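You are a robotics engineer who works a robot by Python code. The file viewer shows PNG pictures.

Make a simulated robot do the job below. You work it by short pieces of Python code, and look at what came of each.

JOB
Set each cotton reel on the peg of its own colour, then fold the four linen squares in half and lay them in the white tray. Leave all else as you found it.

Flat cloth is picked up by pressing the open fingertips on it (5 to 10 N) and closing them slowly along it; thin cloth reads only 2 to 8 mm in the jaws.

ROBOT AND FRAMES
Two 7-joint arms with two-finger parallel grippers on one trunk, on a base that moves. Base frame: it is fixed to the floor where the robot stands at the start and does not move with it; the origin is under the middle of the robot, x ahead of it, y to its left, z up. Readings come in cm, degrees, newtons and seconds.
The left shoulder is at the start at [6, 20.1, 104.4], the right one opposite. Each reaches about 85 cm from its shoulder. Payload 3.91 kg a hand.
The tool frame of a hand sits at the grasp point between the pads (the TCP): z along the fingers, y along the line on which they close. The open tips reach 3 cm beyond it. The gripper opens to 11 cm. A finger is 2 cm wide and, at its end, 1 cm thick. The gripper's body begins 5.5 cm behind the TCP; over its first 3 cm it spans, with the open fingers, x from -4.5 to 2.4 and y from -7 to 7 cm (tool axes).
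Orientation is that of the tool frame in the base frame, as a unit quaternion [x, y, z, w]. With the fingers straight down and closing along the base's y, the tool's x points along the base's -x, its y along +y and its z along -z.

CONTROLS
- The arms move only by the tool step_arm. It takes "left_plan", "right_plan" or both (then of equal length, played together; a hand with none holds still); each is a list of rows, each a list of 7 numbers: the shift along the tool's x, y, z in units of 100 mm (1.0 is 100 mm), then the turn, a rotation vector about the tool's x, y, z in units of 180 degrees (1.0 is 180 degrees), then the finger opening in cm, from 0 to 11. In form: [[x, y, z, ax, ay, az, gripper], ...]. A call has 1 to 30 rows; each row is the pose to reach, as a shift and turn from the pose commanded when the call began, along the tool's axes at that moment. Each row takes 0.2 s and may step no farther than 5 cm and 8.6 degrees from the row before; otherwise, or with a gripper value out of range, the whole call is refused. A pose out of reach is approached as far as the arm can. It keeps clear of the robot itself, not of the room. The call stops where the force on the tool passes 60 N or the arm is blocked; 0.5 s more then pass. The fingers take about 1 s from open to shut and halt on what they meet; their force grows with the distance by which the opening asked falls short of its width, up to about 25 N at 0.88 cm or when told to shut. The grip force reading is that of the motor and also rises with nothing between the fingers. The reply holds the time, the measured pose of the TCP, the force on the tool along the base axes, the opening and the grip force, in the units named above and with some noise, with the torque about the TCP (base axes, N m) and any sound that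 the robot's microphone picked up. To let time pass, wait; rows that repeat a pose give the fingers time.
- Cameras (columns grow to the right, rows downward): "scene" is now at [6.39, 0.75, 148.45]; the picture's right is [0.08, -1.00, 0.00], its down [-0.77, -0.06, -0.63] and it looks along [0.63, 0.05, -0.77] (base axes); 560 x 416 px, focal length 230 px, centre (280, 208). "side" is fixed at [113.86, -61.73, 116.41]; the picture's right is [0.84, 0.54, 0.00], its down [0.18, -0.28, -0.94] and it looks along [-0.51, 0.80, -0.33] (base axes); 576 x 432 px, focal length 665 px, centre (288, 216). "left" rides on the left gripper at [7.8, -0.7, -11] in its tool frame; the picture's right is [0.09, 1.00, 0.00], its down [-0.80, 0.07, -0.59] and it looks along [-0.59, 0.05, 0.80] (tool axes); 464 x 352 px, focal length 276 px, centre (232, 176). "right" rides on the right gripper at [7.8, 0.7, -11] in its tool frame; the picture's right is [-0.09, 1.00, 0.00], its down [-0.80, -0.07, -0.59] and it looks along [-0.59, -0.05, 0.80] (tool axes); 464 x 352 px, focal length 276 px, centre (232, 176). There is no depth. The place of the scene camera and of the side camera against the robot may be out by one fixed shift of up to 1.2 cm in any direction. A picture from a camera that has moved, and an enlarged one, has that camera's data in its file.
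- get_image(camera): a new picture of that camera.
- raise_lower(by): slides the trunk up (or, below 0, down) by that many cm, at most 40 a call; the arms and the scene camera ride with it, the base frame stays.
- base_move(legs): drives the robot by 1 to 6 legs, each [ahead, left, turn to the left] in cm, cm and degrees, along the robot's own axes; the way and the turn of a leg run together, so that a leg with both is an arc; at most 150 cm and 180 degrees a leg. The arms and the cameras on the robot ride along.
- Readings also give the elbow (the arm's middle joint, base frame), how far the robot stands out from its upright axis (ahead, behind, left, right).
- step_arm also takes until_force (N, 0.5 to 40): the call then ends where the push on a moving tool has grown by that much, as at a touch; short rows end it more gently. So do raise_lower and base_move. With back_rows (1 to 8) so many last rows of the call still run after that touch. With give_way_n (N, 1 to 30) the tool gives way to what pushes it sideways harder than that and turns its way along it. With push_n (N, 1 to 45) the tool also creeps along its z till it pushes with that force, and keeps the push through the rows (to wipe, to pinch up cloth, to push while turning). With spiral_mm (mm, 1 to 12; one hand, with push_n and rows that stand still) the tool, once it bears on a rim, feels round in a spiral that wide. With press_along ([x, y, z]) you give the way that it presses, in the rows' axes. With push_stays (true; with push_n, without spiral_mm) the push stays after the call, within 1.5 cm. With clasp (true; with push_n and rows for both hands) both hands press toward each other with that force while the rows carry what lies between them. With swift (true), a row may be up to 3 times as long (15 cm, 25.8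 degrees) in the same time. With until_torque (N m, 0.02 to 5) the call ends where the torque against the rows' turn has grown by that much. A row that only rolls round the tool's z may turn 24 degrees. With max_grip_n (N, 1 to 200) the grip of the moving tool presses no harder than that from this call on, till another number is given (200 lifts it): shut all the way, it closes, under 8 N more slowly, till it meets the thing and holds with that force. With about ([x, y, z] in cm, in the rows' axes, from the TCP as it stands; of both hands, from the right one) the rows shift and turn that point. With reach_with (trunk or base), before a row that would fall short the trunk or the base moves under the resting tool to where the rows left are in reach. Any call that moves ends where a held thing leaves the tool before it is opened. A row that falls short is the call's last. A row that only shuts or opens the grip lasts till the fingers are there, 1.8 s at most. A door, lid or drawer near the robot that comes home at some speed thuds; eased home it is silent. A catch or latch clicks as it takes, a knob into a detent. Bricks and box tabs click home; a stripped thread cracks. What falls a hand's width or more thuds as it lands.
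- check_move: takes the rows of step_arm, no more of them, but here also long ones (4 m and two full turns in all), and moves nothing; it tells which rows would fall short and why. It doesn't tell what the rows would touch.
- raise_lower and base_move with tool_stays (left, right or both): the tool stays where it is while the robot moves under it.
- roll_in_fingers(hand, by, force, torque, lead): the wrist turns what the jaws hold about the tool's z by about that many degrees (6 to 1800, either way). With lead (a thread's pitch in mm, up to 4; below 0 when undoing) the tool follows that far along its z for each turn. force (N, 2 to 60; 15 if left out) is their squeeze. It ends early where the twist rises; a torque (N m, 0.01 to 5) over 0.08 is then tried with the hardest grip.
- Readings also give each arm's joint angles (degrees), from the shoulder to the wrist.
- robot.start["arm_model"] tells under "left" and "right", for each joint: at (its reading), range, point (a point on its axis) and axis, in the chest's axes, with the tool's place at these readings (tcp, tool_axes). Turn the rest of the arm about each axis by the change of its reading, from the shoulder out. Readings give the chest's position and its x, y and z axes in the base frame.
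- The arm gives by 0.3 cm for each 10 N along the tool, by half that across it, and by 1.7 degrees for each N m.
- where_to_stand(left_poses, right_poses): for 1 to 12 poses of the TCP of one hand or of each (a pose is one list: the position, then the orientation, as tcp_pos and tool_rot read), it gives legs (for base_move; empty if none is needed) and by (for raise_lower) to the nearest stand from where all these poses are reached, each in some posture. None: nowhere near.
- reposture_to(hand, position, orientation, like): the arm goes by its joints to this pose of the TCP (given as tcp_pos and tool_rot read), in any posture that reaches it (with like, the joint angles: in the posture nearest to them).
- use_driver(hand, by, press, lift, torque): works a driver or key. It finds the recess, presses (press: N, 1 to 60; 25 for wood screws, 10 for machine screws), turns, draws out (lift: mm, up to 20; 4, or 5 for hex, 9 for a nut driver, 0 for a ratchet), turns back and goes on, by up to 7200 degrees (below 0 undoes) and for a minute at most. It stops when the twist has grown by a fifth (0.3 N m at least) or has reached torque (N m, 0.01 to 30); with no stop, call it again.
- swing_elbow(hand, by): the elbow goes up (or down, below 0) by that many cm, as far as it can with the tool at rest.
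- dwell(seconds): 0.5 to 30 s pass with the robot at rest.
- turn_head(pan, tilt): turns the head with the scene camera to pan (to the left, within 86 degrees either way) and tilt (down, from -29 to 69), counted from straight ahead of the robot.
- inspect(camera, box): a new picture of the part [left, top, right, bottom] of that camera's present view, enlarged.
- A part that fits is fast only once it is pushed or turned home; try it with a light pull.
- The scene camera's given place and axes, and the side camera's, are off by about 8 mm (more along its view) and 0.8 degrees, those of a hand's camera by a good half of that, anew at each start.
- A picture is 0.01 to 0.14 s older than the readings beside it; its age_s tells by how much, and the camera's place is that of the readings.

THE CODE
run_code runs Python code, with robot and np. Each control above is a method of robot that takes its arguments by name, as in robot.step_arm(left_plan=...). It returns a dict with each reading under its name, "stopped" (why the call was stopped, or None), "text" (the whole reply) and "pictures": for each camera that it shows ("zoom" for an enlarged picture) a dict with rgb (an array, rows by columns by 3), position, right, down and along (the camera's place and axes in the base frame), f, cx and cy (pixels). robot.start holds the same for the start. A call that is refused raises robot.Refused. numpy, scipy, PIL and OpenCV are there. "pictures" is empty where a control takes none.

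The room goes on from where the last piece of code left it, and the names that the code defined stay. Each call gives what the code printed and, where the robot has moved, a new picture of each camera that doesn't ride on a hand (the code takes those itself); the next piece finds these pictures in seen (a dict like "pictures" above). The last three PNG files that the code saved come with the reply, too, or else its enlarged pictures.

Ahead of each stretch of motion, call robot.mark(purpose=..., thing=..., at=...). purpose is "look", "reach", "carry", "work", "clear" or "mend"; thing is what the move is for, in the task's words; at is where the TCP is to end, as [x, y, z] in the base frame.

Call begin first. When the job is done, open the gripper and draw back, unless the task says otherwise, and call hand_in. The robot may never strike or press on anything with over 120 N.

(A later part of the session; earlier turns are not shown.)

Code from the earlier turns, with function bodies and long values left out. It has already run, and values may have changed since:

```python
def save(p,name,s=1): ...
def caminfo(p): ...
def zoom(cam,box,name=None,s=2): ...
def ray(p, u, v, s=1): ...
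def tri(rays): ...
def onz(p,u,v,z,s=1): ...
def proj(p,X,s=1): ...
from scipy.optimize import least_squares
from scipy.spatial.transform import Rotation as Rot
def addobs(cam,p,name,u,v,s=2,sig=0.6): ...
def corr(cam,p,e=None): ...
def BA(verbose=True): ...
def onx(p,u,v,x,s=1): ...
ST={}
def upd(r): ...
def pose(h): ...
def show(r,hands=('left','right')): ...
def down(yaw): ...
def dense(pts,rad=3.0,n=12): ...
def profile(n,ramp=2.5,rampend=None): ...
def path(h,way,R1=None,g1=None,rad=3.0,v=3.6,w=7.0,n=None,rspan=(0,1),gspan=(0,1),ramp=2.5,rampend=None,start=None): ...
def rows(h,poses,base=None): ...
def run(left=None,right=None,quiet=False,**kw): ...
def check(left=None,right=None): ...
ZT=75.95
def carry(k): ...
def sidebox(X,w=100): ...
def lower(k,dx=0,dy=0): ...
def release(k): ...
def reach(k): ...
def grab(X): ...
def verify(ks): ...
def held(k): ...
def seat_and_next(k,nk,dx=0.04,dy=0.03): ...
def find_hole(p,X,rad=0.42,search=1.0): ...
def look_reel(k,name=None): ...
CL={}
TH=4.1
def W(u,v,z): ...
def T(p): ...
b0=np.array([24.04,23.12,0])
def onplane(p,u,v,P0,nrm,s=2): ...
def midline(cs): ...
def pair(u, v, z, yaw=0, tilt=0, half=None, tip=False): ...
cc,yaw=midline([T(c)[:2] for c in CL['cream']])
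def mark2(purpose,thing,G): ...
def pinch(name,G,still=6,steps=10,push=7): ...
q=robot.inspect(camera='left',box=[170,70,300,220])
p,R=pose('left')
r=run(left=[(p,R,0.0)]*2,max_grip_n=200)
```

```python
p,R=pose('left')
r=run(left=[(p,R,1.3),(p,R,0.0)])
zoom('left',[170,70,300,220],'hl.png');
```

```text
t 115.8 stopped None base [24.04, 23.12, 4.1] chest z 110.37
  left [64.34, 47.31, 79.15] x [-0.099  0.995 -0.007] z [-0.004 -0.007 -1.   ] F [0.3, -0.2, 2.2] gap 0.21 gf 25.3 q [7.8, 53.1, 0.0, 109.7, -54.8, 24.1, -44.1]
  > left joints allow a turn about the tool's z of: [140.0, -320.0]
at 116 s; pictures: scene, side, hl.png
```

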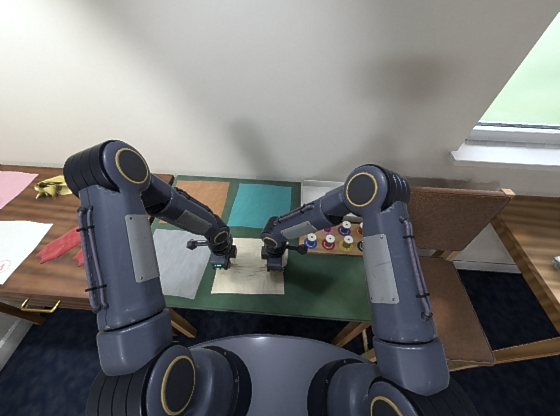

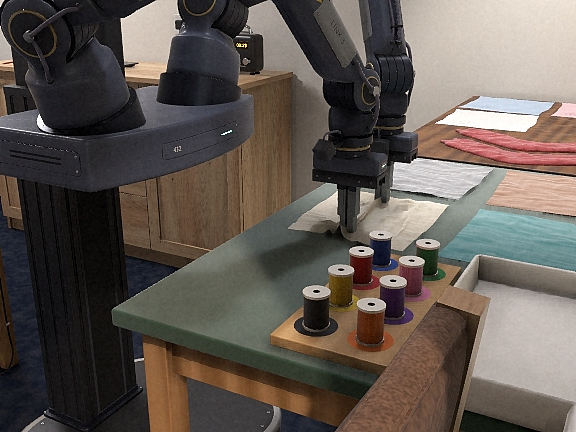

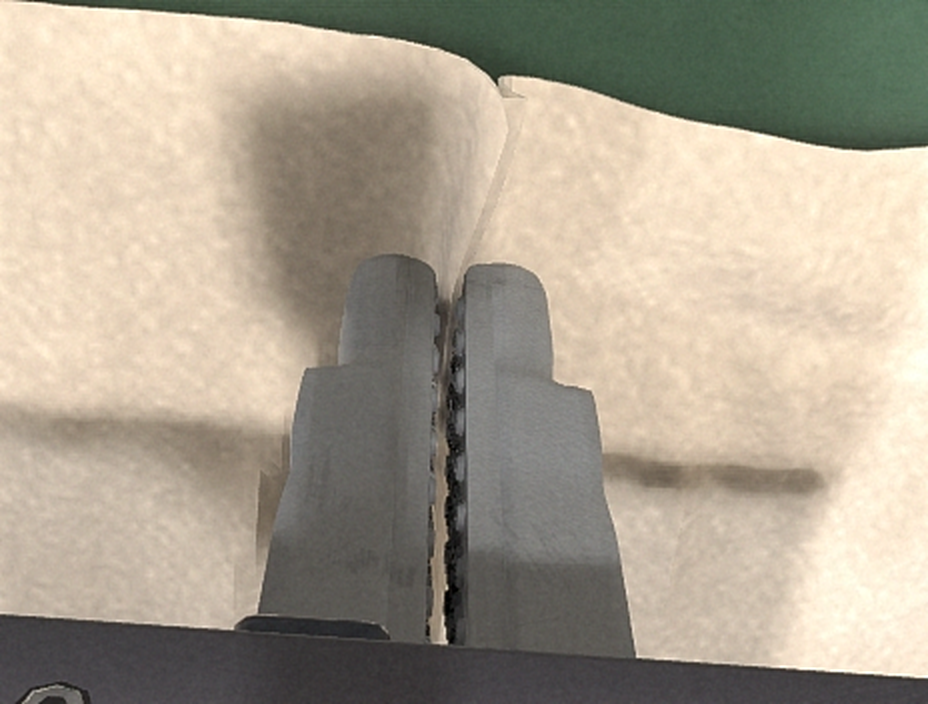

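```python
def both(Gs,n,g=None,rad=3.0,**kw):
    # Gs: list of pair() dicts as way points; the last gives the orientation
    P={h:path(h,[G[h][0] for G in Gs],Gs[-1][h][1],g,n=n,rad=rad,**kw) for h in('left','right')}
    return P
G=pair(*cc,98,yaw); P=both([G],12)
mark2('work','cream linen square',G)
r=run(**P)
HL=zoom('left',[0,0,464,352],'hl.png'); HR=zoom('right',[0,0,464,352],'hr.png'); zoom('side',[250,80,490,260],'sd.png');
```

```text
t 118.6 stopped None base [24.04, 23.12, 4.1] chest z 110.36
  left [64.47, 47.23, 97.82] x [-0.102  0.995  0.003] z [ 0.003  0.003 -1.   ] F [-0.3, 0.3, 0.1] gap 0.21 gf 24.5 q [9.3, 26.0, 15.1, 111.2, -35.4, 50.8, -59.3]
  right [66.2, 30.14, 97.76] x [ 0.099 -0.995 -0.003] z [ 0.006  0.003 -1.   ] F [0.1, 0.4, 0.0] gap 0.21 gf 25.0 q [-17.7, 49.3, 25.0, 94.0, -41.1, 60.1, -27.7]
  > left joints allow a turn about the tool's z of: [130.0, -310.0]
  > right joints allow a turn about the tool's z of: [270.0, -160.0]
at 119 s; pictures: scene, side, hl.png, hr.png, sd.png
```

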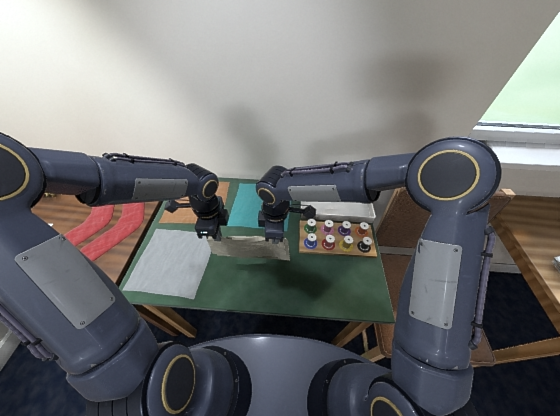

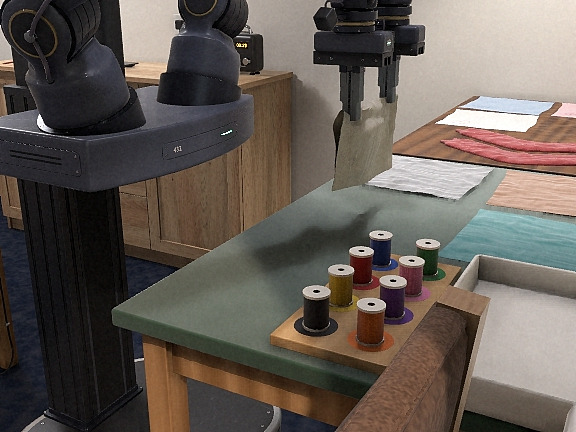

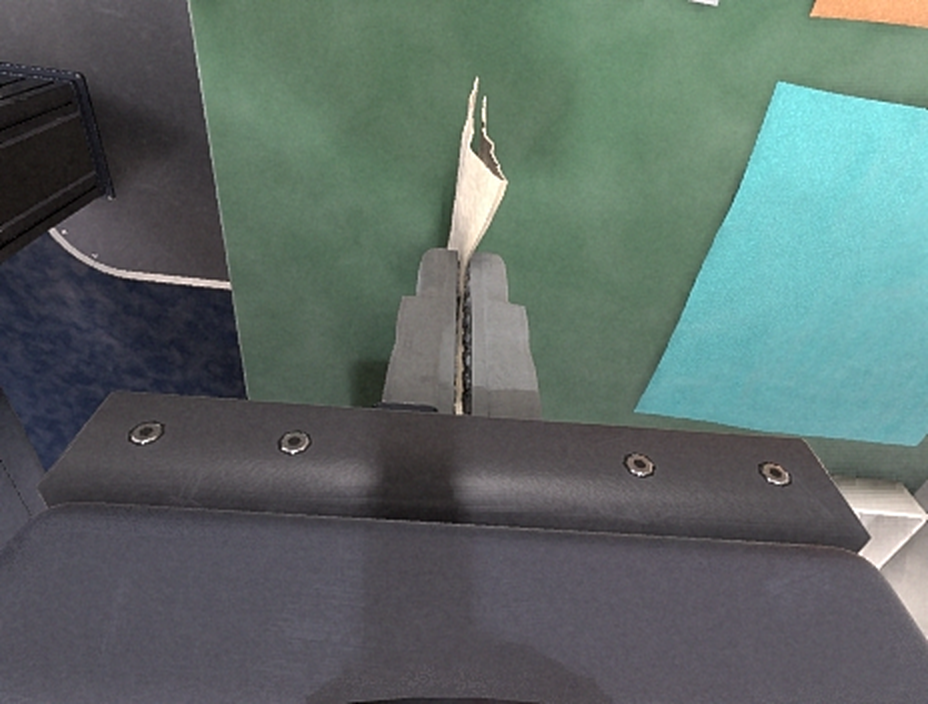

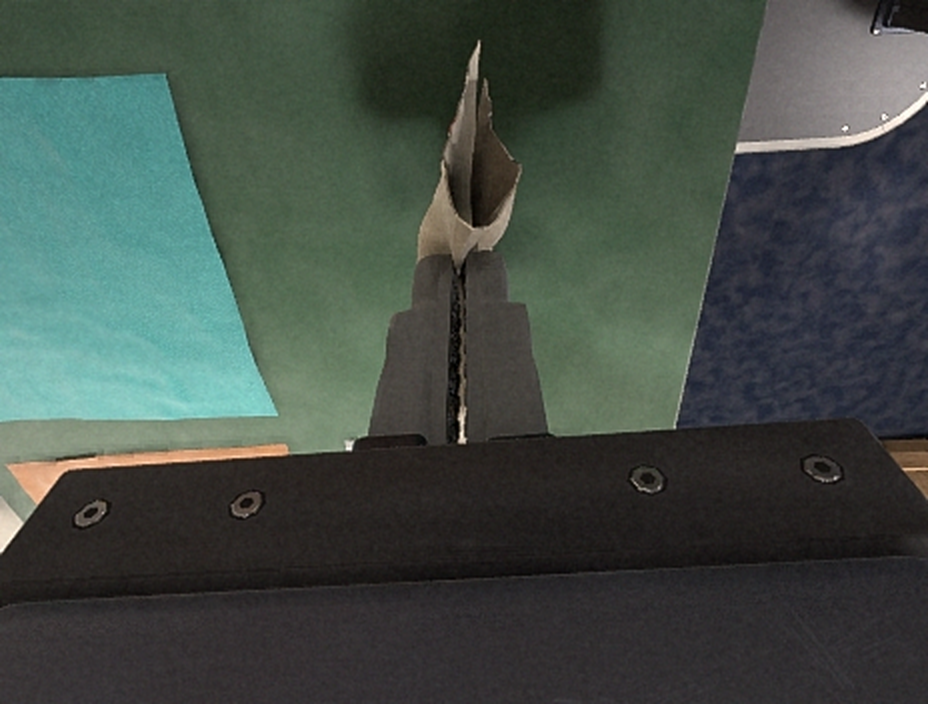

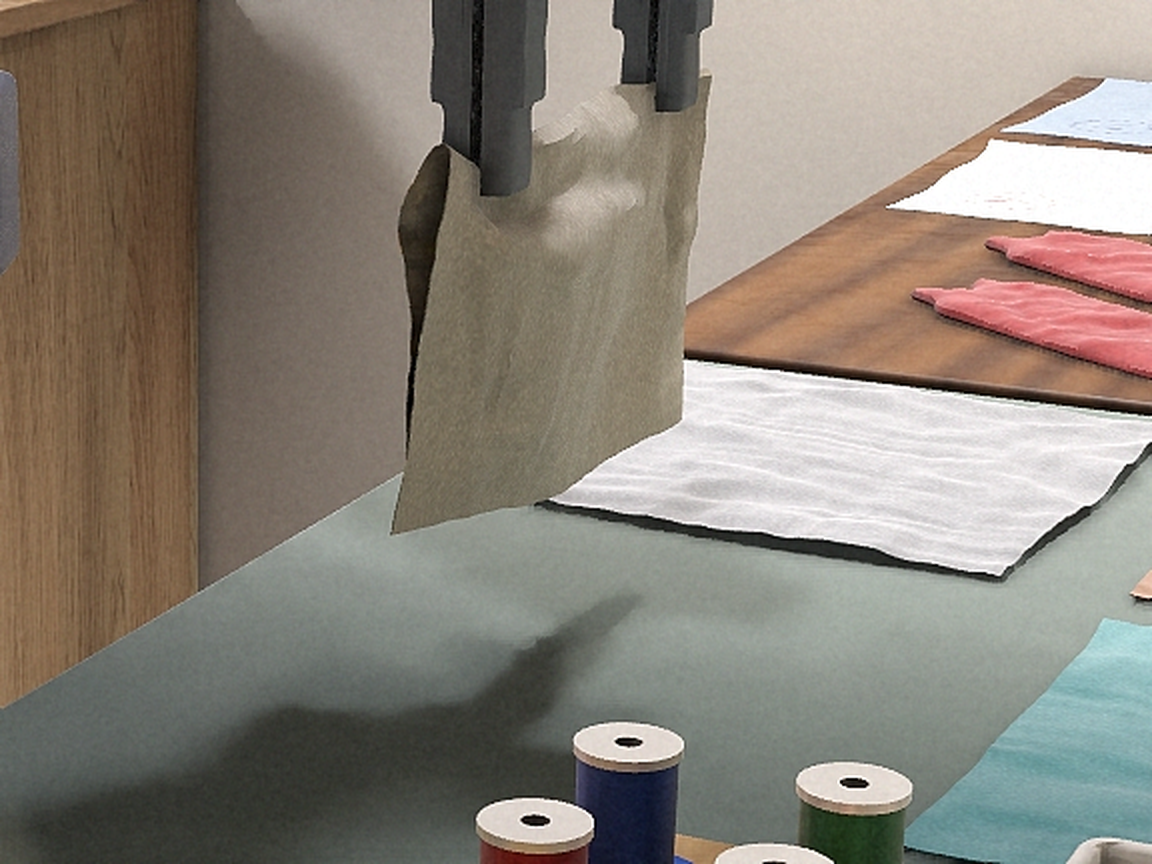

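```python
SD=zoom('side',[250,80,490,260]); cSD=corr('side',SD); cHL=corr('left',HL); cHR=corr('right',HR)
X,e=tri([ray(cSD,391,535,2),ray(cHR,479,40,2)]); print('right corner',T(X).round(1),e,'tcp',T(pose('right')[0]).round(1))
X,e=tri([ray(cSD,682,420,2),ray(cHL,485,95,2)]); print('left corner',T(X).round(1),e,'tcp',T(pose('left')[0]).round(1))
X,e=tri([ray(cSD,445,143,2),ray(cHR,474,229,2)]); print('fold right',T(X).round(1),e)
def q7(G,h): return [float(x) for x in np.r_[G[h][0],G[h][1].as_quat()]]
Gs=[pair(108,2.0,92,0,0,tip=True),pair(104,2.0,85,0,5,tip=True),pair(96,2.0,77,0,15,tip=True)]
print(robot.where_to_stand(left_poses=[q7(G,'left') for G in Gs],right_poses=[q7(G,'right') for G in Gs])['text'])
AM=robot.start['arm_model']
def fk(h,q):
    m=AM[h]; p=np.array(m['tcp'],float); Rm=Rot.from_matrix(np.array(m['tool_axes']).T)
    for i in range(6,-1,-1):
        a=np.array(m['axis'][i]); a=a/np.linalg.norm(a); Ri=Rot.from_rotvec(a*np.radians(q[i]-m['at'][i])); c=np.array(m['point'][i])
        p=c+Ri.apply(p-c); Rm=Ri*Rm
    return p,Rm
def ik(h,P,R,bu,bv,bz=110.4,head=0,q0=None):
    Rb=Rot.from_euler('z',TH+head,degrees=True); p=Rb.inv().apply(P-W(bu,bv,bz)); Rl=Rb.inv()*R
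    rg=np.array(AM[h]['range']); q0=np.array(ST[h+'_joint angles'] if q0 is None else q0,float)
    def f(q):
        a,b=fk(h,q); return np.r_[a-p,20*(Rl.inv()*b).as_rotvec(),0.002*(q-q0)]
    s=least_squares(f,q0,bounds=(rg[:,0],rg[:,1])); return s.x.round(0),round(float(np.linalg.norm(s.fun[:6])),2)
for bu in (48,52):
  for G in Gs+[pair(96.9,34,79.2),pair(96.9,34,96)]: print(bu,[ik(h,*G[h],bu,21.3) for h in('left','right')])
```

```text
right corner [67.3 20.6 84.2] [0.02, 0.02] tcp [68.2 25.3 97.8]
left corner [68.3 45.5 82.1] [0.19, 0.19] tcp [67.7 42.5 97.8]
fold right [67.8 22.8 96.6] [0.03, 0.03]
legs: None
by: None
48 [(array([-25.,  81.,  16.,  31., -33.,  81., -51.]), 0.0), (array([ 17.,  53.,  23.,  64., -41.,  69., -77.]), 0.0)]
48 [(array([-25.,  76.,  12.,  57., -38.,  59., -40.]), 0.0), (array([ 22.,  52.,  19.,  83., -47.,  49., -69.]), 0.0)]
48 [(array([-38.,  76.,  -5.,  83., -46.,  29., -13.]), 0.0), (array([ 15.,  51.,  -2., 107., -83.,  13., -28.]), 0.0)]
48 [(array([ 10.,  58.,   5.,  94., -46.,  34., -57.]), 0.0), (array([-14.,  76.,  16.,  78., -50.,  47., -30.]), 0.0)]
48 [(array([  9.,  37.,  15.,  96., -36.,  55., -64.]), 0.0), (array([-16.,  58.,  23.,  80., -42.,  64., -34.]), 0.0)]
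52 [(array([-25.,  73.,  15.,  49., -33.,  73., -45.]), 0.0), (array([ 19.,  47.,  22.,  76., -41.,  64., -74.]), 0.0)]
52 [(array([-26.,  72.,  11.,  68., -38.,  54., -34.]), 0.0), (array([ 23.,  47.,  18.,  93., -49.,  44., -65.]), 0.0)]
52 [(array([-46.,  75., -10.,  90., -41.,  23., -11.]), 0.0), (array([  32.,   50.,   16.,  115., -106.,   25.,  -14.]), 0.0)]
52 [(array([  8.,  55.,   2., 103., -50.,  28., -52.]), 0.0), (array([-16.,  73.,  14.,  87., -52.,  42., -23.]), 0.0)]
52 [(array([ 10.,  32.,  14., 105., -37.,  51., -62.]), 0.0), (array([-17.,  54.,  23.,  89., -42.,  60., -29.]), 0.0)]
at 119 s; pictures: scene, side, 165_zoom.png
```

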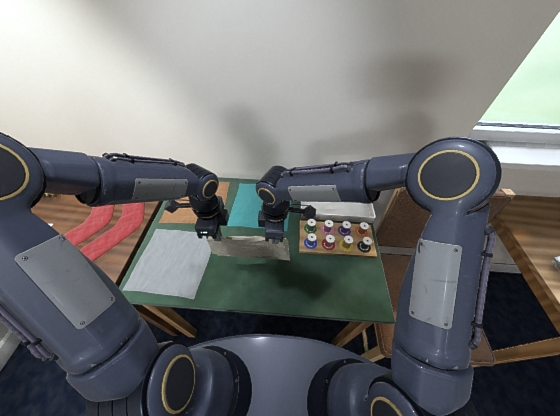

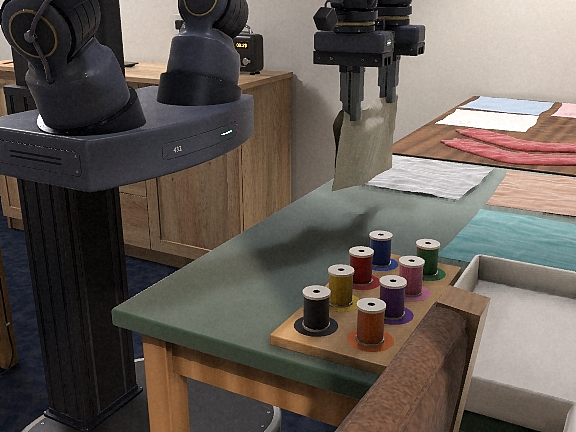

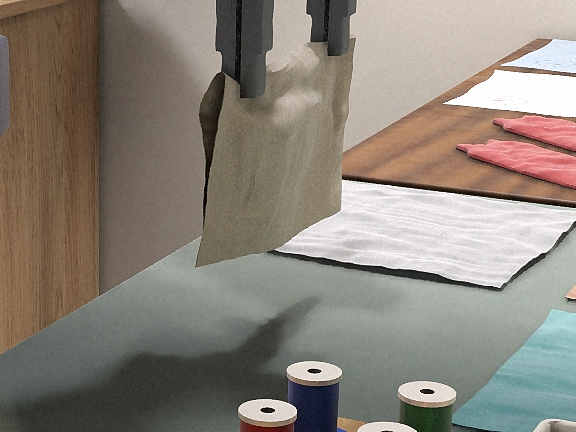

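```python
SC=zoom('scene',[195,205,305,287],'sc.png'); cSC=corr('scene',SC)
HL2=zoom('left',[190,25,290,135],'hl.png'); HR2=zoom('right',[180,10,290,145],'hr.png')
for nm,a,b in [('near-right',(103,488),(187,500)),('far-right',(828,615),(774,608)),('far-left',(1024,381),(980,376))]:
    c=corr('side',zoom('side',[250,150,480,280])); print(nm,T(onz(c,*a,ZT+.2,2)).round(1),T(onz(c,*b,ZT+.2,2)).round(1))
```

```text
near-right [55.8 21.2 76.2] [58.8 21.5 76.2]
far-right [80.8 22.1 76.2] [79.2 21.8 76.2]
far-left [80.  47.  76.2] [78.4 46.8 76.2]
at 119 s; pictures: sc.png, hl.png, hr.png
```

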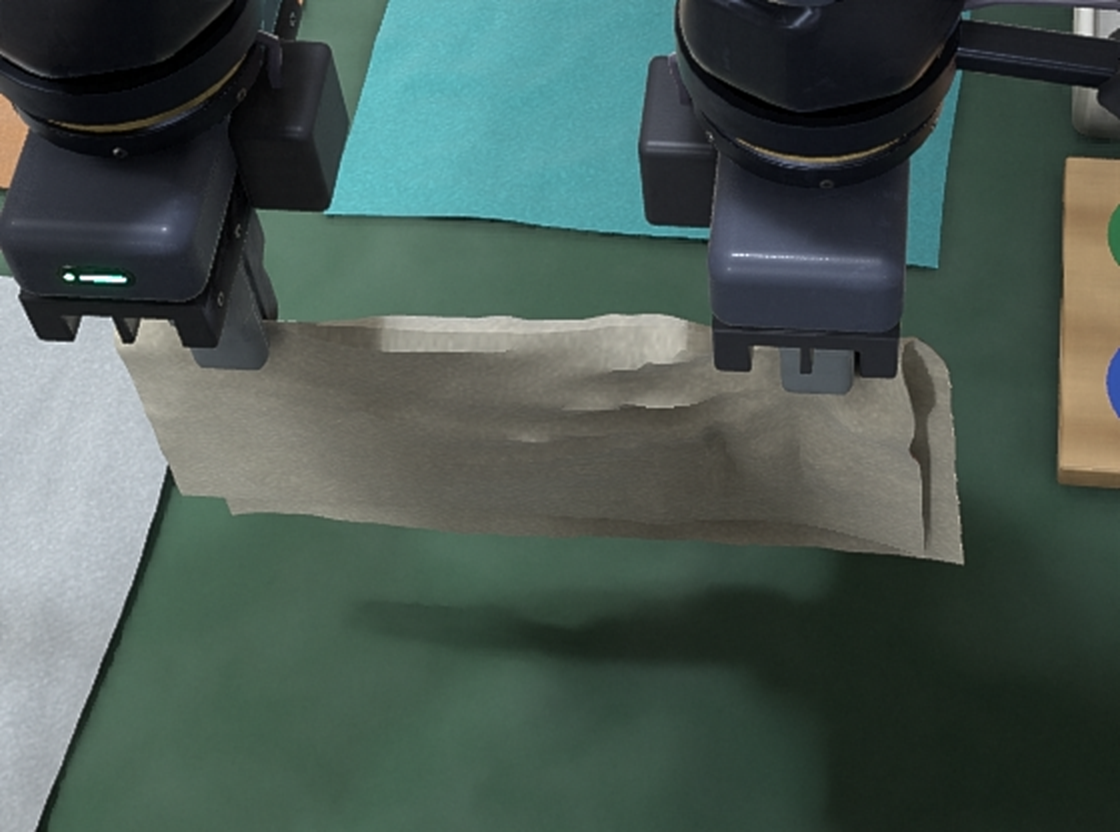

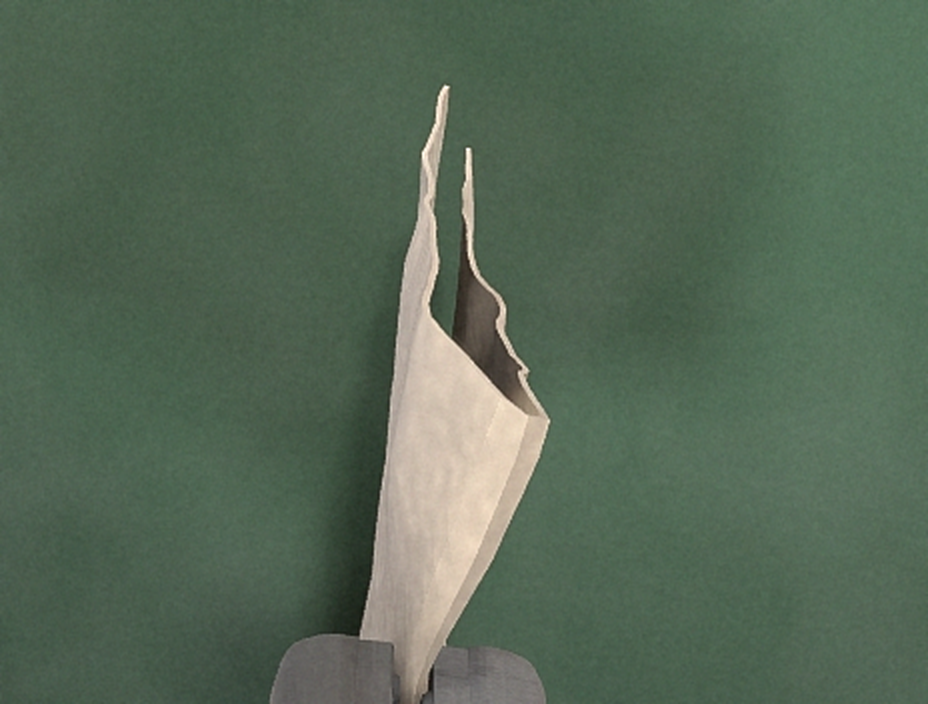

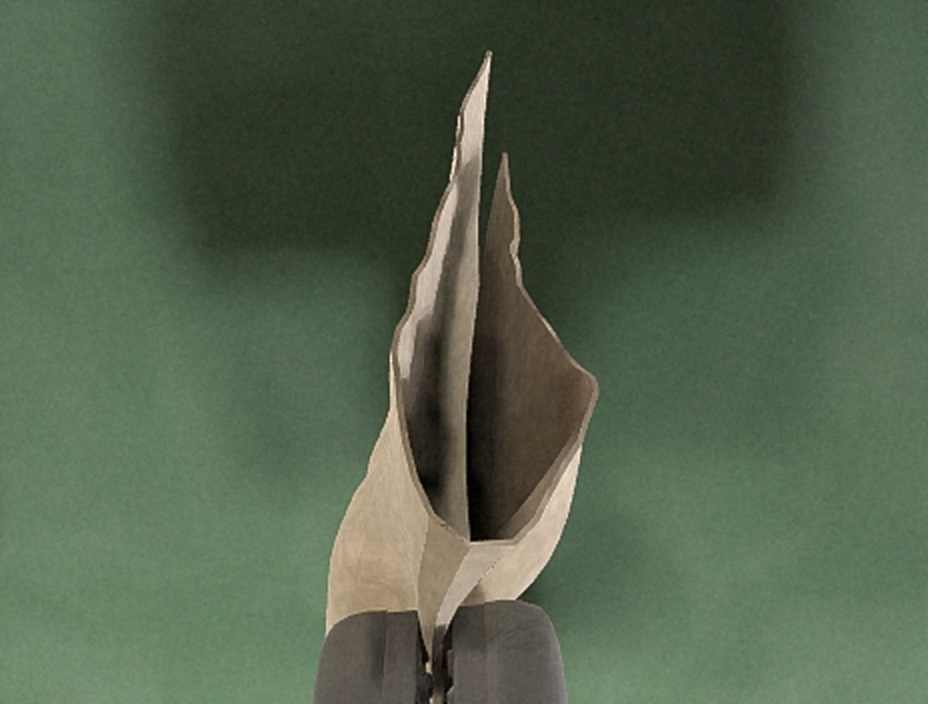

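```python
cHL2=corr('left',HL2); cHR2=corr('right',HR2)
for nm,rs in [('near-left',[ray(cSC,182,495,2),ray(cHL2,446,86,2)]),('far-left',[ray(cSC,232,515,2),ray(cHL2,468,148,2),ray(cSD,682,420,2)]),('near-right',[ray(cSC,926,555,2),ray(cHR2,504,153,2)]),('far-right',[ray(cSC,963,564,2),ray(cHR2,489,52,2),ray(cSD,391,535,2)])]:
    X,e=tri(rs); print(nm,T(X).round(1),e)
for G in Gs+[pair(106,2.0,90,0,10,tip=True),pair(96,2.0,77,0,0,tip=True),pair(96,2.0,77,0,8,tip=True)]:
    print(robot.where_to_stand(left_poses=[q7(G,'left')],right_poses=[q7(G,'right')])['text'].replace('\n',' '))
```

```text
near-left [67.8 46.6 84. ] [0.05, 0.05]
far-left [68.2 45.4 82.1] [0.06, 0.13, 0.08]
near-right [67.1 21.8 85. ] [0.04, 0.04]
far-right [67.3 20.5 84.2] [0.04, 0.04, 0.01]
legs: [[30.0, 7.5, 0.0], [0.0, 0.0, -30.0]] by: 0.0
legs: [[30.0, 7.5, 0.0]] by: 0.0
legs: [[30.0, 7.5, 0.0]] by: 0.0
legs: [[22.5, 7.5, 0.0]] by: 0.0
legs: [[30.0, 7.5, 0.0]] by: 0.0
legs: [[30.0, 7.5, 0.0]] by: 0.0
at 119 s; pictures: scene, side
```

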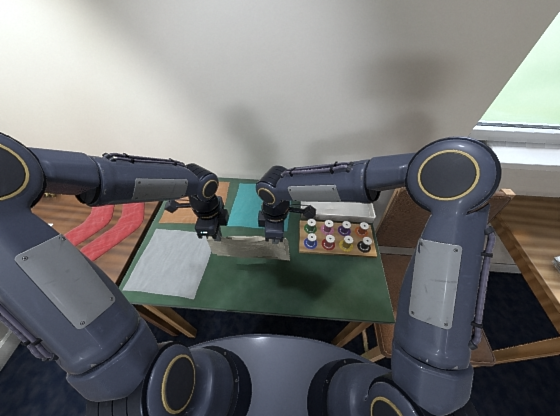

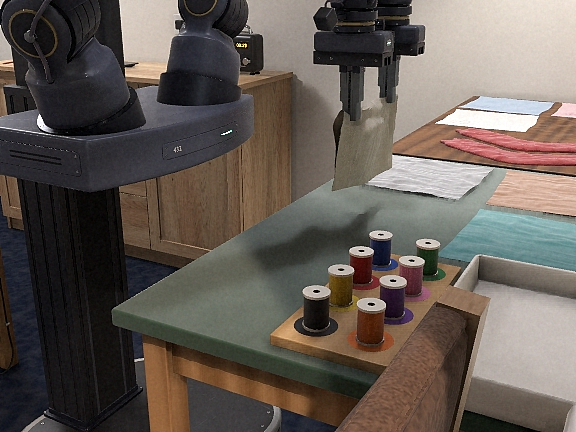

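```python
for z in (24,26,28): print(z,'left cam rim',(T(onz(cHL,228,288,z,2))-T(b0)).round(1),'right cam rim',(T(onz(cHR,738,153,z,2))-T(b0)).round(1))
zoom('left',[0,0,200,200],'hl.png'); zoom('right',[300,0,464,200],'hr.png'); zoom('side',[0,280,300,432],'sd.png');
```

```text
24 left cam rim [  5.1 -24.1  24. ] right cam rim [ 2.7 24.3 24. ]
26 left cam rim [  5.9 -22.8  26. ] right cam rim [ 3.6 23.6 26. ]
28 left cam rim [  6.8 -21.6  28. ] right cam rim [ 4.6 23.  28. ]
at 119 s; pictures: hl.png, hr.png, sd.png
```

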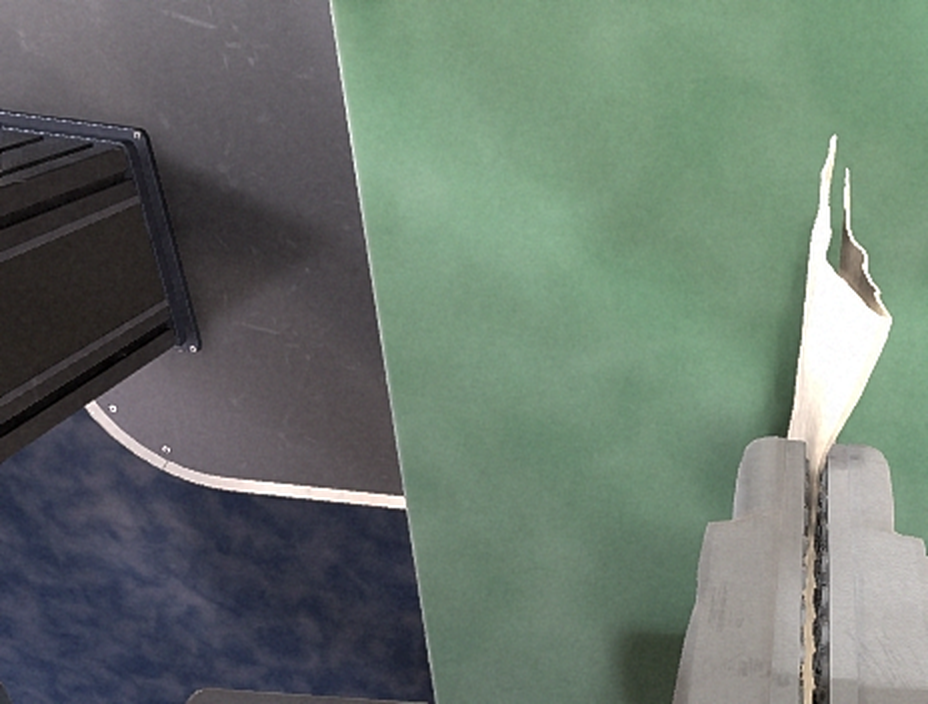

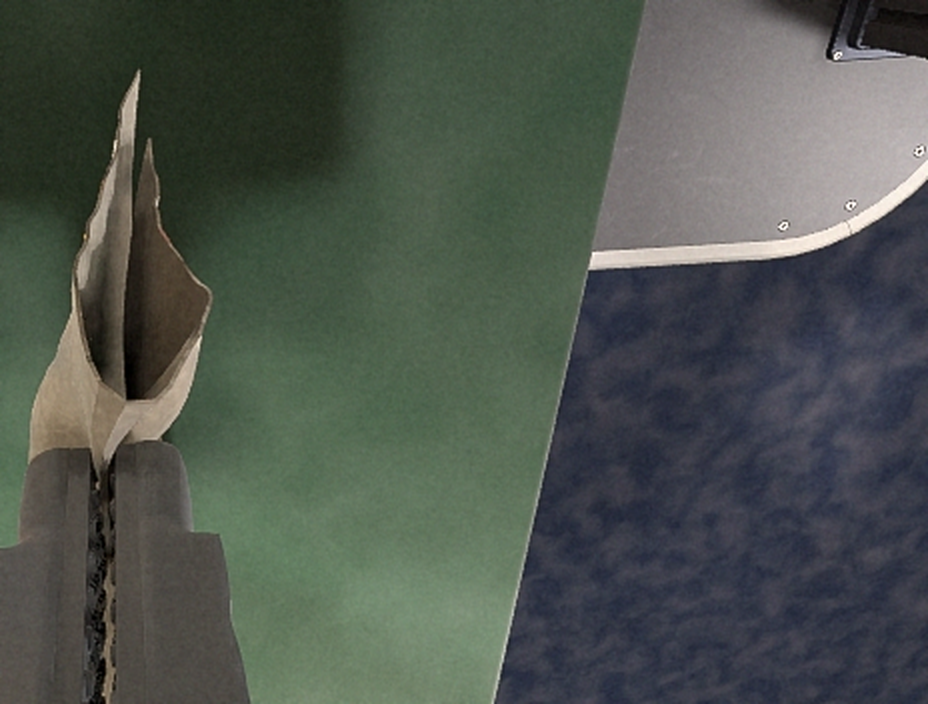

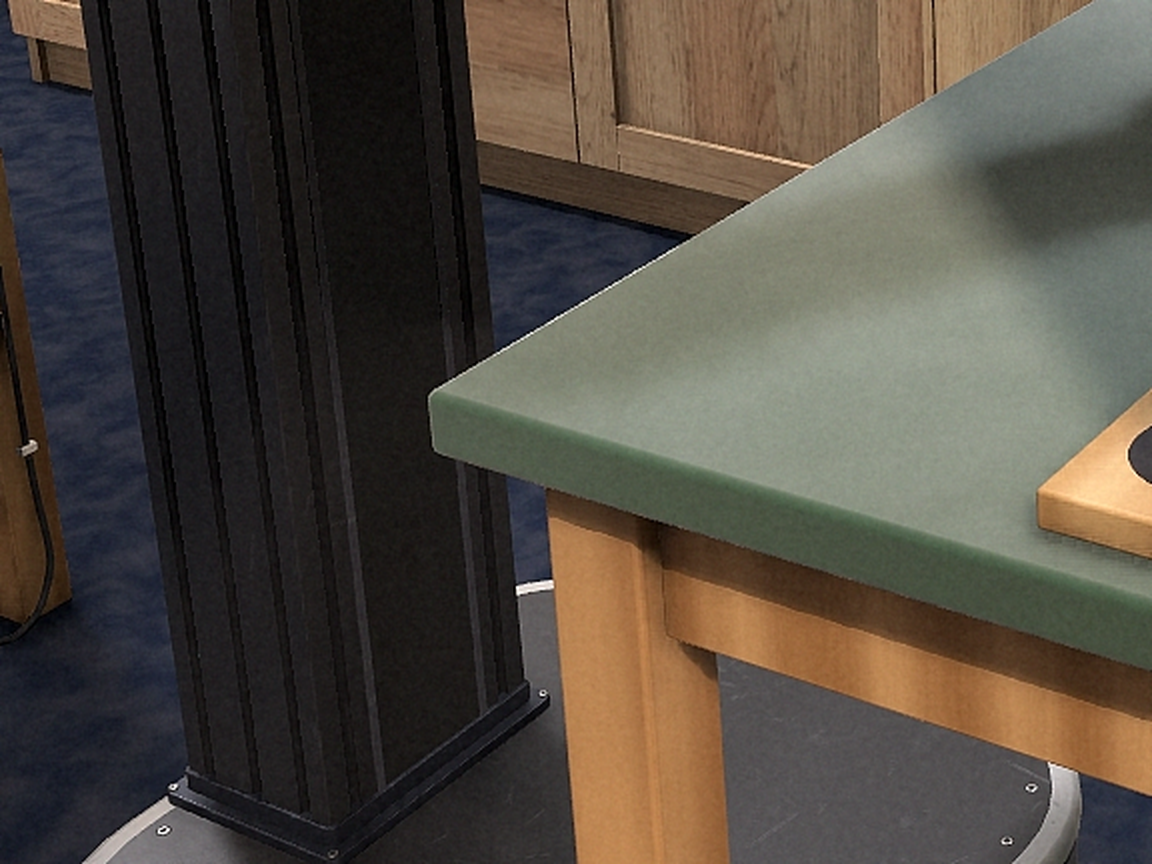

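```python
VT=2.0
def goto(u,v):
    x,y,hd=ST['robot x, y, heading']; d=Rot.from_euler('z',-hd,degrees=True).apply(W(u,v,0)-[x,y,0])
    r=upd(robot.base_move(legs=[[float(d[0]),float(d[1]),0]])); show(r); return r
mark2('carry','cream linen square',pair(96,VT,77.2,0,10,tip=True))
r=goto(51,23)
G1=pair(107.3,VT,93.6,0,17,tip=True)
P=both([G1],14,rampend=4); check(**P)
print(T(pose('left')[0]),T(pose('right')[0]))
```

```text
t 121.4 stopped None base [49.32, 26.52, 3.9] chest z 110.36
  left [90.01, 50.55, 97.79] x [-0.099  0.995  0.001] z [ 0.001  0.001 -1.   ] F [0.0, 0.4, 0.3] gap 0.21 gf 25.0 q [9.2, 26.1, 15.1, 111.2, -35.5, 50.8, -59.2]
  right [91.71, 33.47, 97.71] x [ 0.097 -0.995 -0.003] z [-0.     0.003 -1.   ] F [0.4, 0.1, 0.5] gap 0.21 gf 24.6 q [-17.5, 49.4, 25.1, 93.8, -40.9, 60.3, -28.0]
every row is in reach
[93.39384068 43.98514661 97.79      ] [93.86831366 26.82731238 97.71      ]
at 122 s; pictures: scene, side
```

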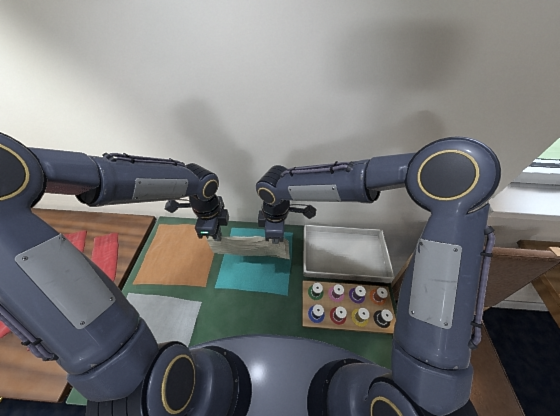

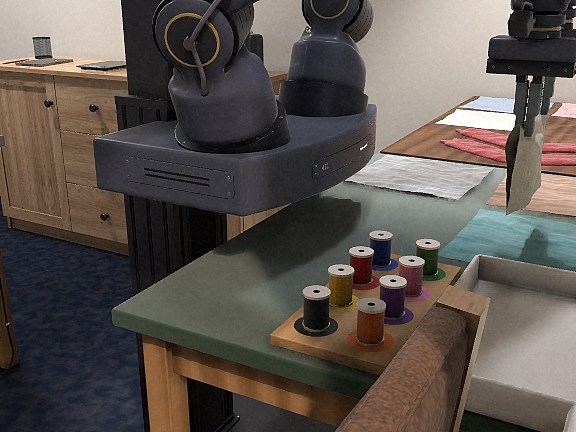

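```python
F1=zoom('scene',[290,205,420,302],'f1.png'); cF1=corr('scene',F1)
F2=zoom('scene',[110,205,310,350],'f2.png'); cF2=corr('scene',F2)
for c in [(91.5,16.5),(91.5,-13.4),(110.7,-13.3),(110.5,16.5)]: print(proj(cF1,W(*c,79.9),2).round(0))
for c in [(113.2,22),(114,22),(115,22)]: print(proj(cF1,W(*c,ZT),2).round(0))
for n in ('teal','orange','grey'): print(n,[proj(cF2,[*c,ZT+.25],2).round(0).tolist() for c in CL[n]])
```

```text
[132. 568.]
[894. 625.]
[791. 218.]
[134. 177.]
[ 13. 171.]
[ 14. 157.]
[ 15. 141.]
teal [[586.0, 475.0], [995.0, 517.0], [1023.0, 166.0], [682.0, 136.0]]
orange [[128.0, 452.0], [536.0, 468.0], [614.0, 129.0]]
grey [[333.0, 1108.0], [513.0, 553.0], [105.0, 499.0]]
at 124 s; pictures: f1.png, f2.png
```

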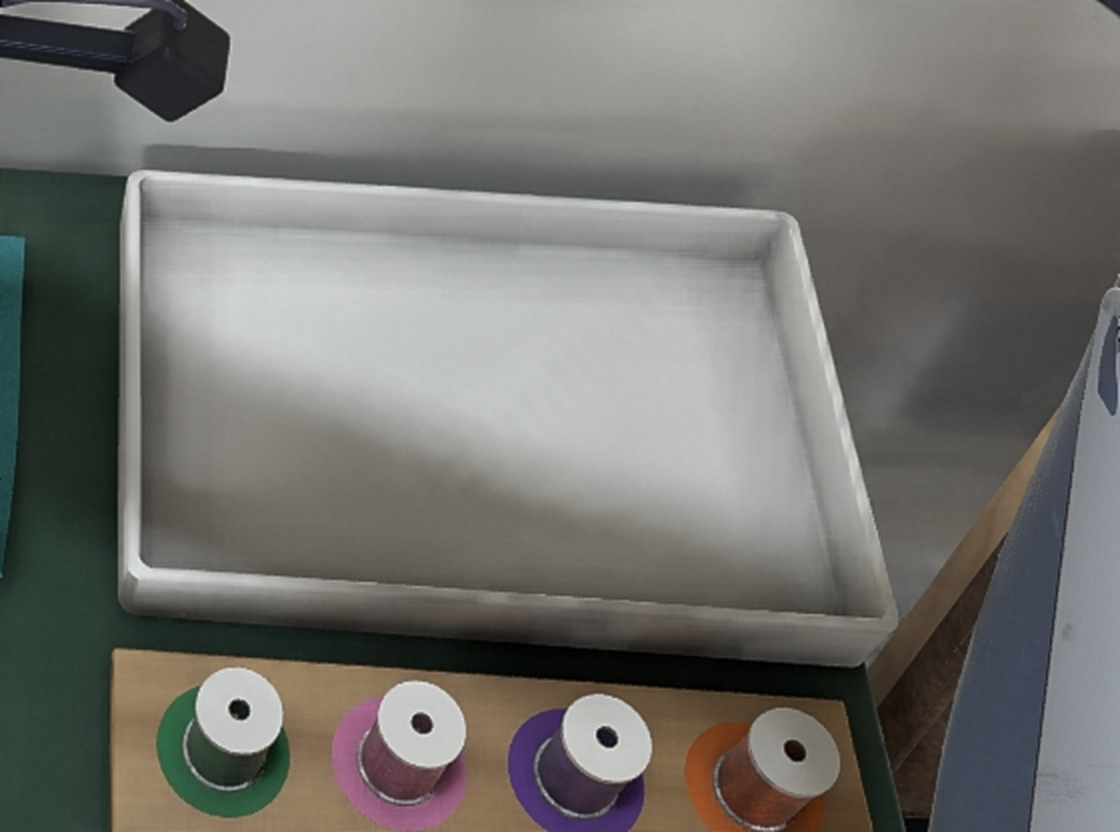

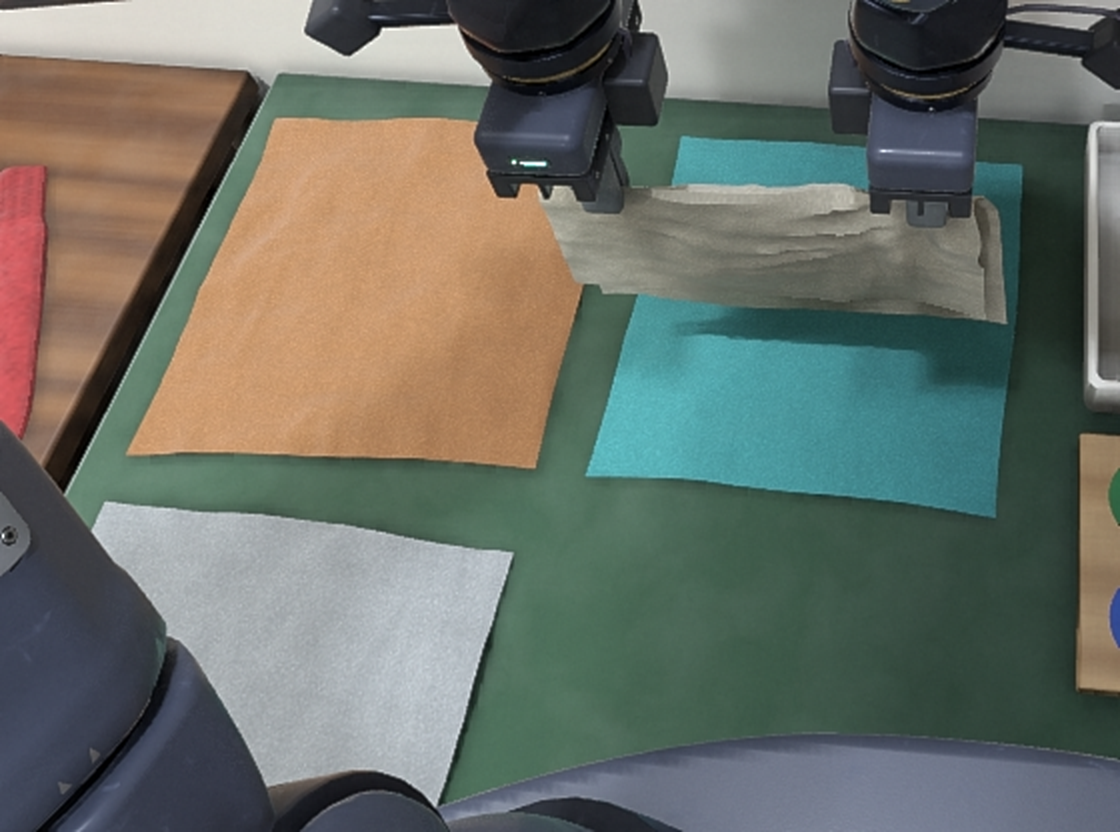

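```python
r=run(**P)
print(T(pose('left')[0]),T(pose('right')[0]))
HL=zoom('left',[0,0,464,352],'hl.png'); HR=zoom('right',[0,0,464,352],'hr.png'); zoom('scene',[280,170,440,300],'sc.png');
```

```text
t 127.6 stopped None base [49.32, 26.52, 3.9] chest z 110.28
  left [105.32, 18.19, 96.51] x [-0.072  0.997  0.001] z [ 0.293  0.022 -0.956] F [0.1, -0.6, -0.3] gap 0.21 gf 24.9 q [-30.5, 64.1, 11.9, 67.6, -46.4, 55.7, -27.9]
  right [106.59, 0.99, 96.53] x [ 0.071 -0.997  0.002] z [ 0.288  0.019 -0.958] F [-0.2, 0.9, 0.1] gap 0.21 gf 25.1 q [23.1, 35.9, 20.8, 93.5, -46.9, 41.0, -68.2]
  > left joints allow a turn about the tool's z of: [150.0, -250.0]
  > right joints allow a turn about the tool's z of: [320.0, -110.0]
[106.35100177  10.613337    96.51      ] [106.38799552  -6.63344622  96.53      ]
at 128 s; pictures: scene, side, hl.png, hr.png, sc.png
```

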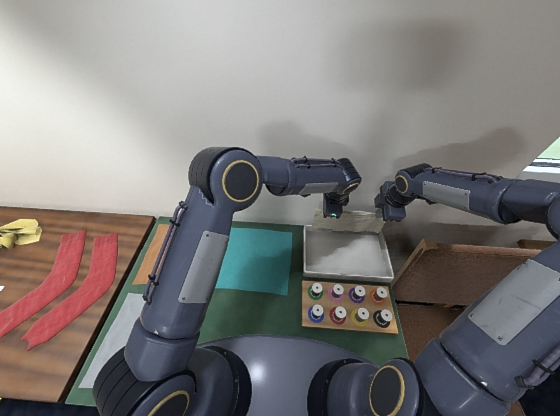

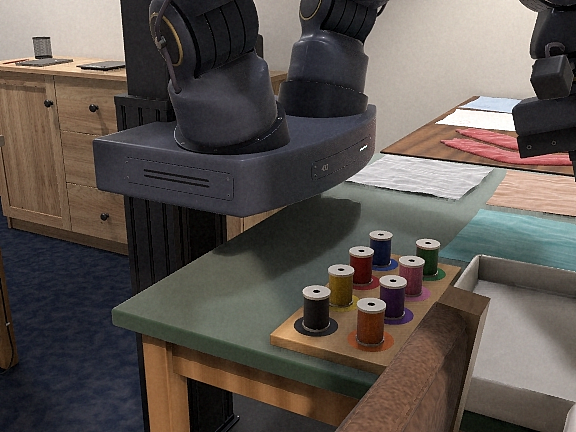

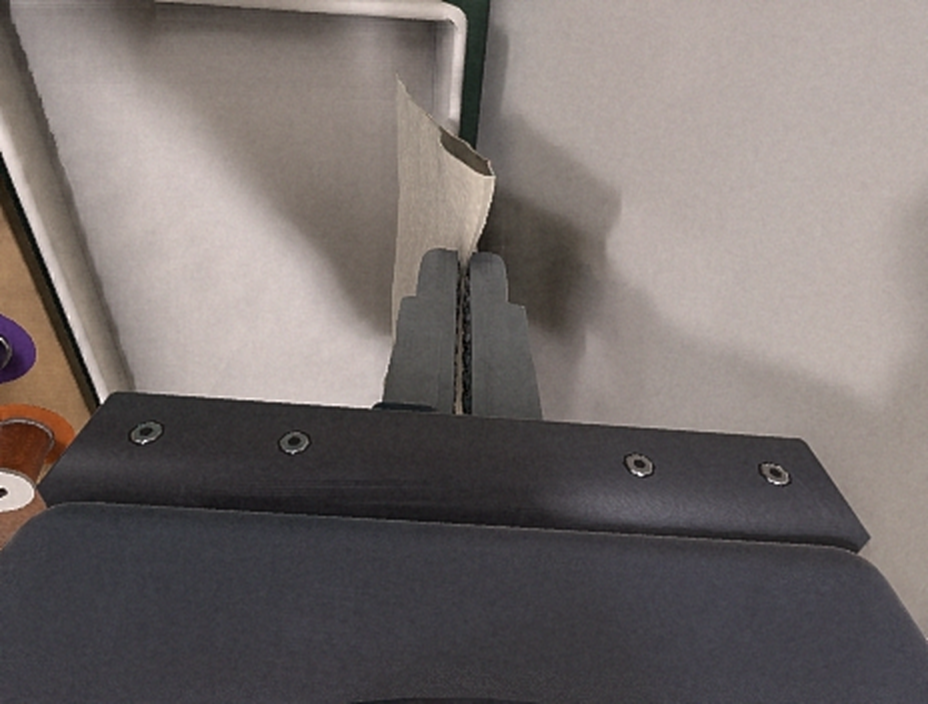

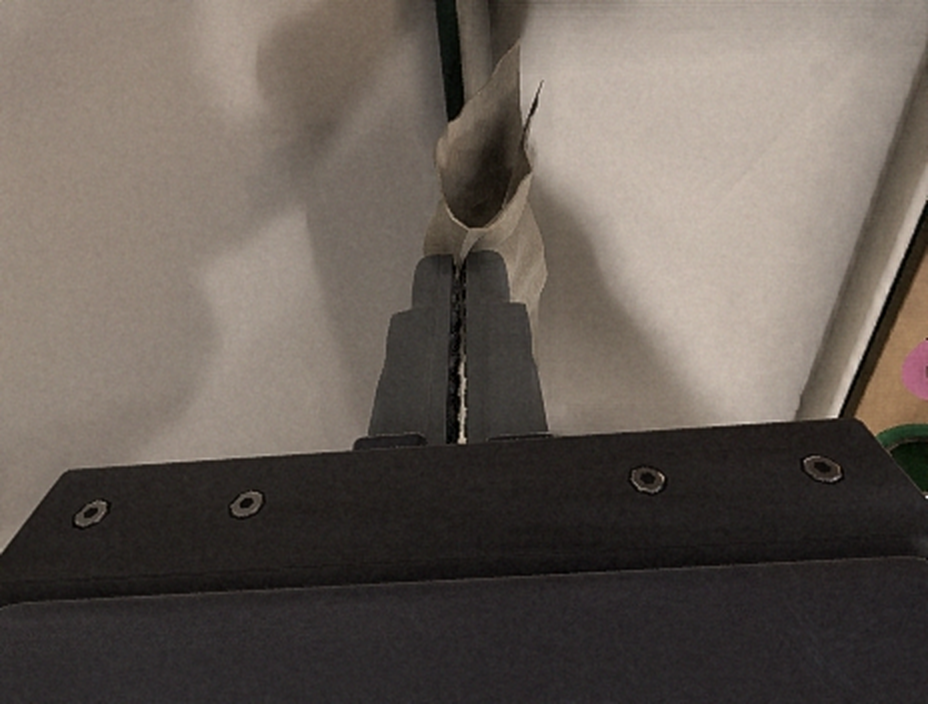

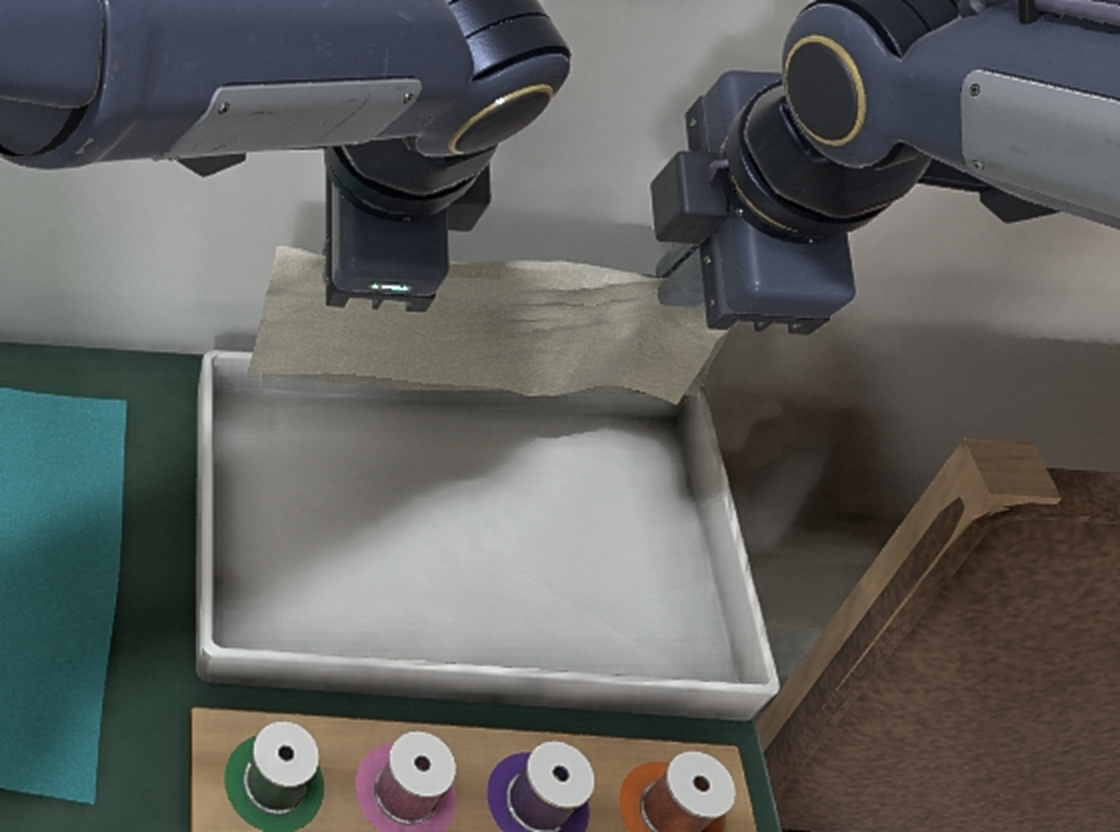

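```python
def tip_now():
    ps=[T(pose(h)[0]+pose(h)[1].apply([0,0,3])) for h in('left','right')]; return (ps[0]+ps[1])/2
def tip_path(way,tilt0,tilt1,n,g=0.0,rad=3.0,yaw=0,ramp=2.5,rampend=None):
    D=dense([tip_now()]+[np.array(w,float) for w in way],rad); S=np.r_[0,np.cumsum(np.linalg.norm(np.diff(D,axis=0),axis=1))]
    P={'left':[],'right':[]}
    for f in profile(n,ramp,rampend):
        p=[np.interp(f*S[-1],S,D[:,i]) for i in range(3)]; G=pair(*p,yaw,tilt0+(tilt1-tilt0)*f,tip=True)
        for h in P: P[h].append((G[h][0],G[h][1],g))
    return P
P=tip_path([(107.0,VT,88.3),(96.2,VT,77.4)],17,10,17); check(**P)
mark2('carry','cream linen square',pair(96.2,VT,77.4,0,10,tip=True))
r=run(**P); print(tip_now())
HL=zoom('left',[0,0,464,352],'hl.png'); HR=zoom('right',[0,0,464,352],'hr.png'); zoom('side',[416,230,576,400],'sd.png');
```

```text
every row is in reach
t 131.4 stopped None base [49.32, 26.52, 3.9] chest z 110.39
  left [94.7, 17.43, 80.34] x [-0.071  0.997  0.001] z [ 0.178  0.013 -0.984] F [0.2, 0.2, 1.3] gap 0.21 gf 25.0 q [-33.5, 75.1, 6.0, 83.8, -52.5, 36.6, -9.3]
  right [95.95, 0.27, 80.33] x [ 0.073 -0.997 -0.006] z [ 0.181  0.019 -0.983] F [0.5, 0.8, 0.9] gap 0.21 gf 24.6 q [17.0, 47.6, -2.5, 110.1, -67.2, 14.2, -46.1]
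  > left joints allow a turn about the tool's z of: [170.0, -260.0]
  > right joints allow a turn about the tool's z of: [340.0, -130.0]
[96.25531949  2.02211731 77.38431336]
at 131 s; pictures: scene, side, hl.png, hr.png, sd.png
```

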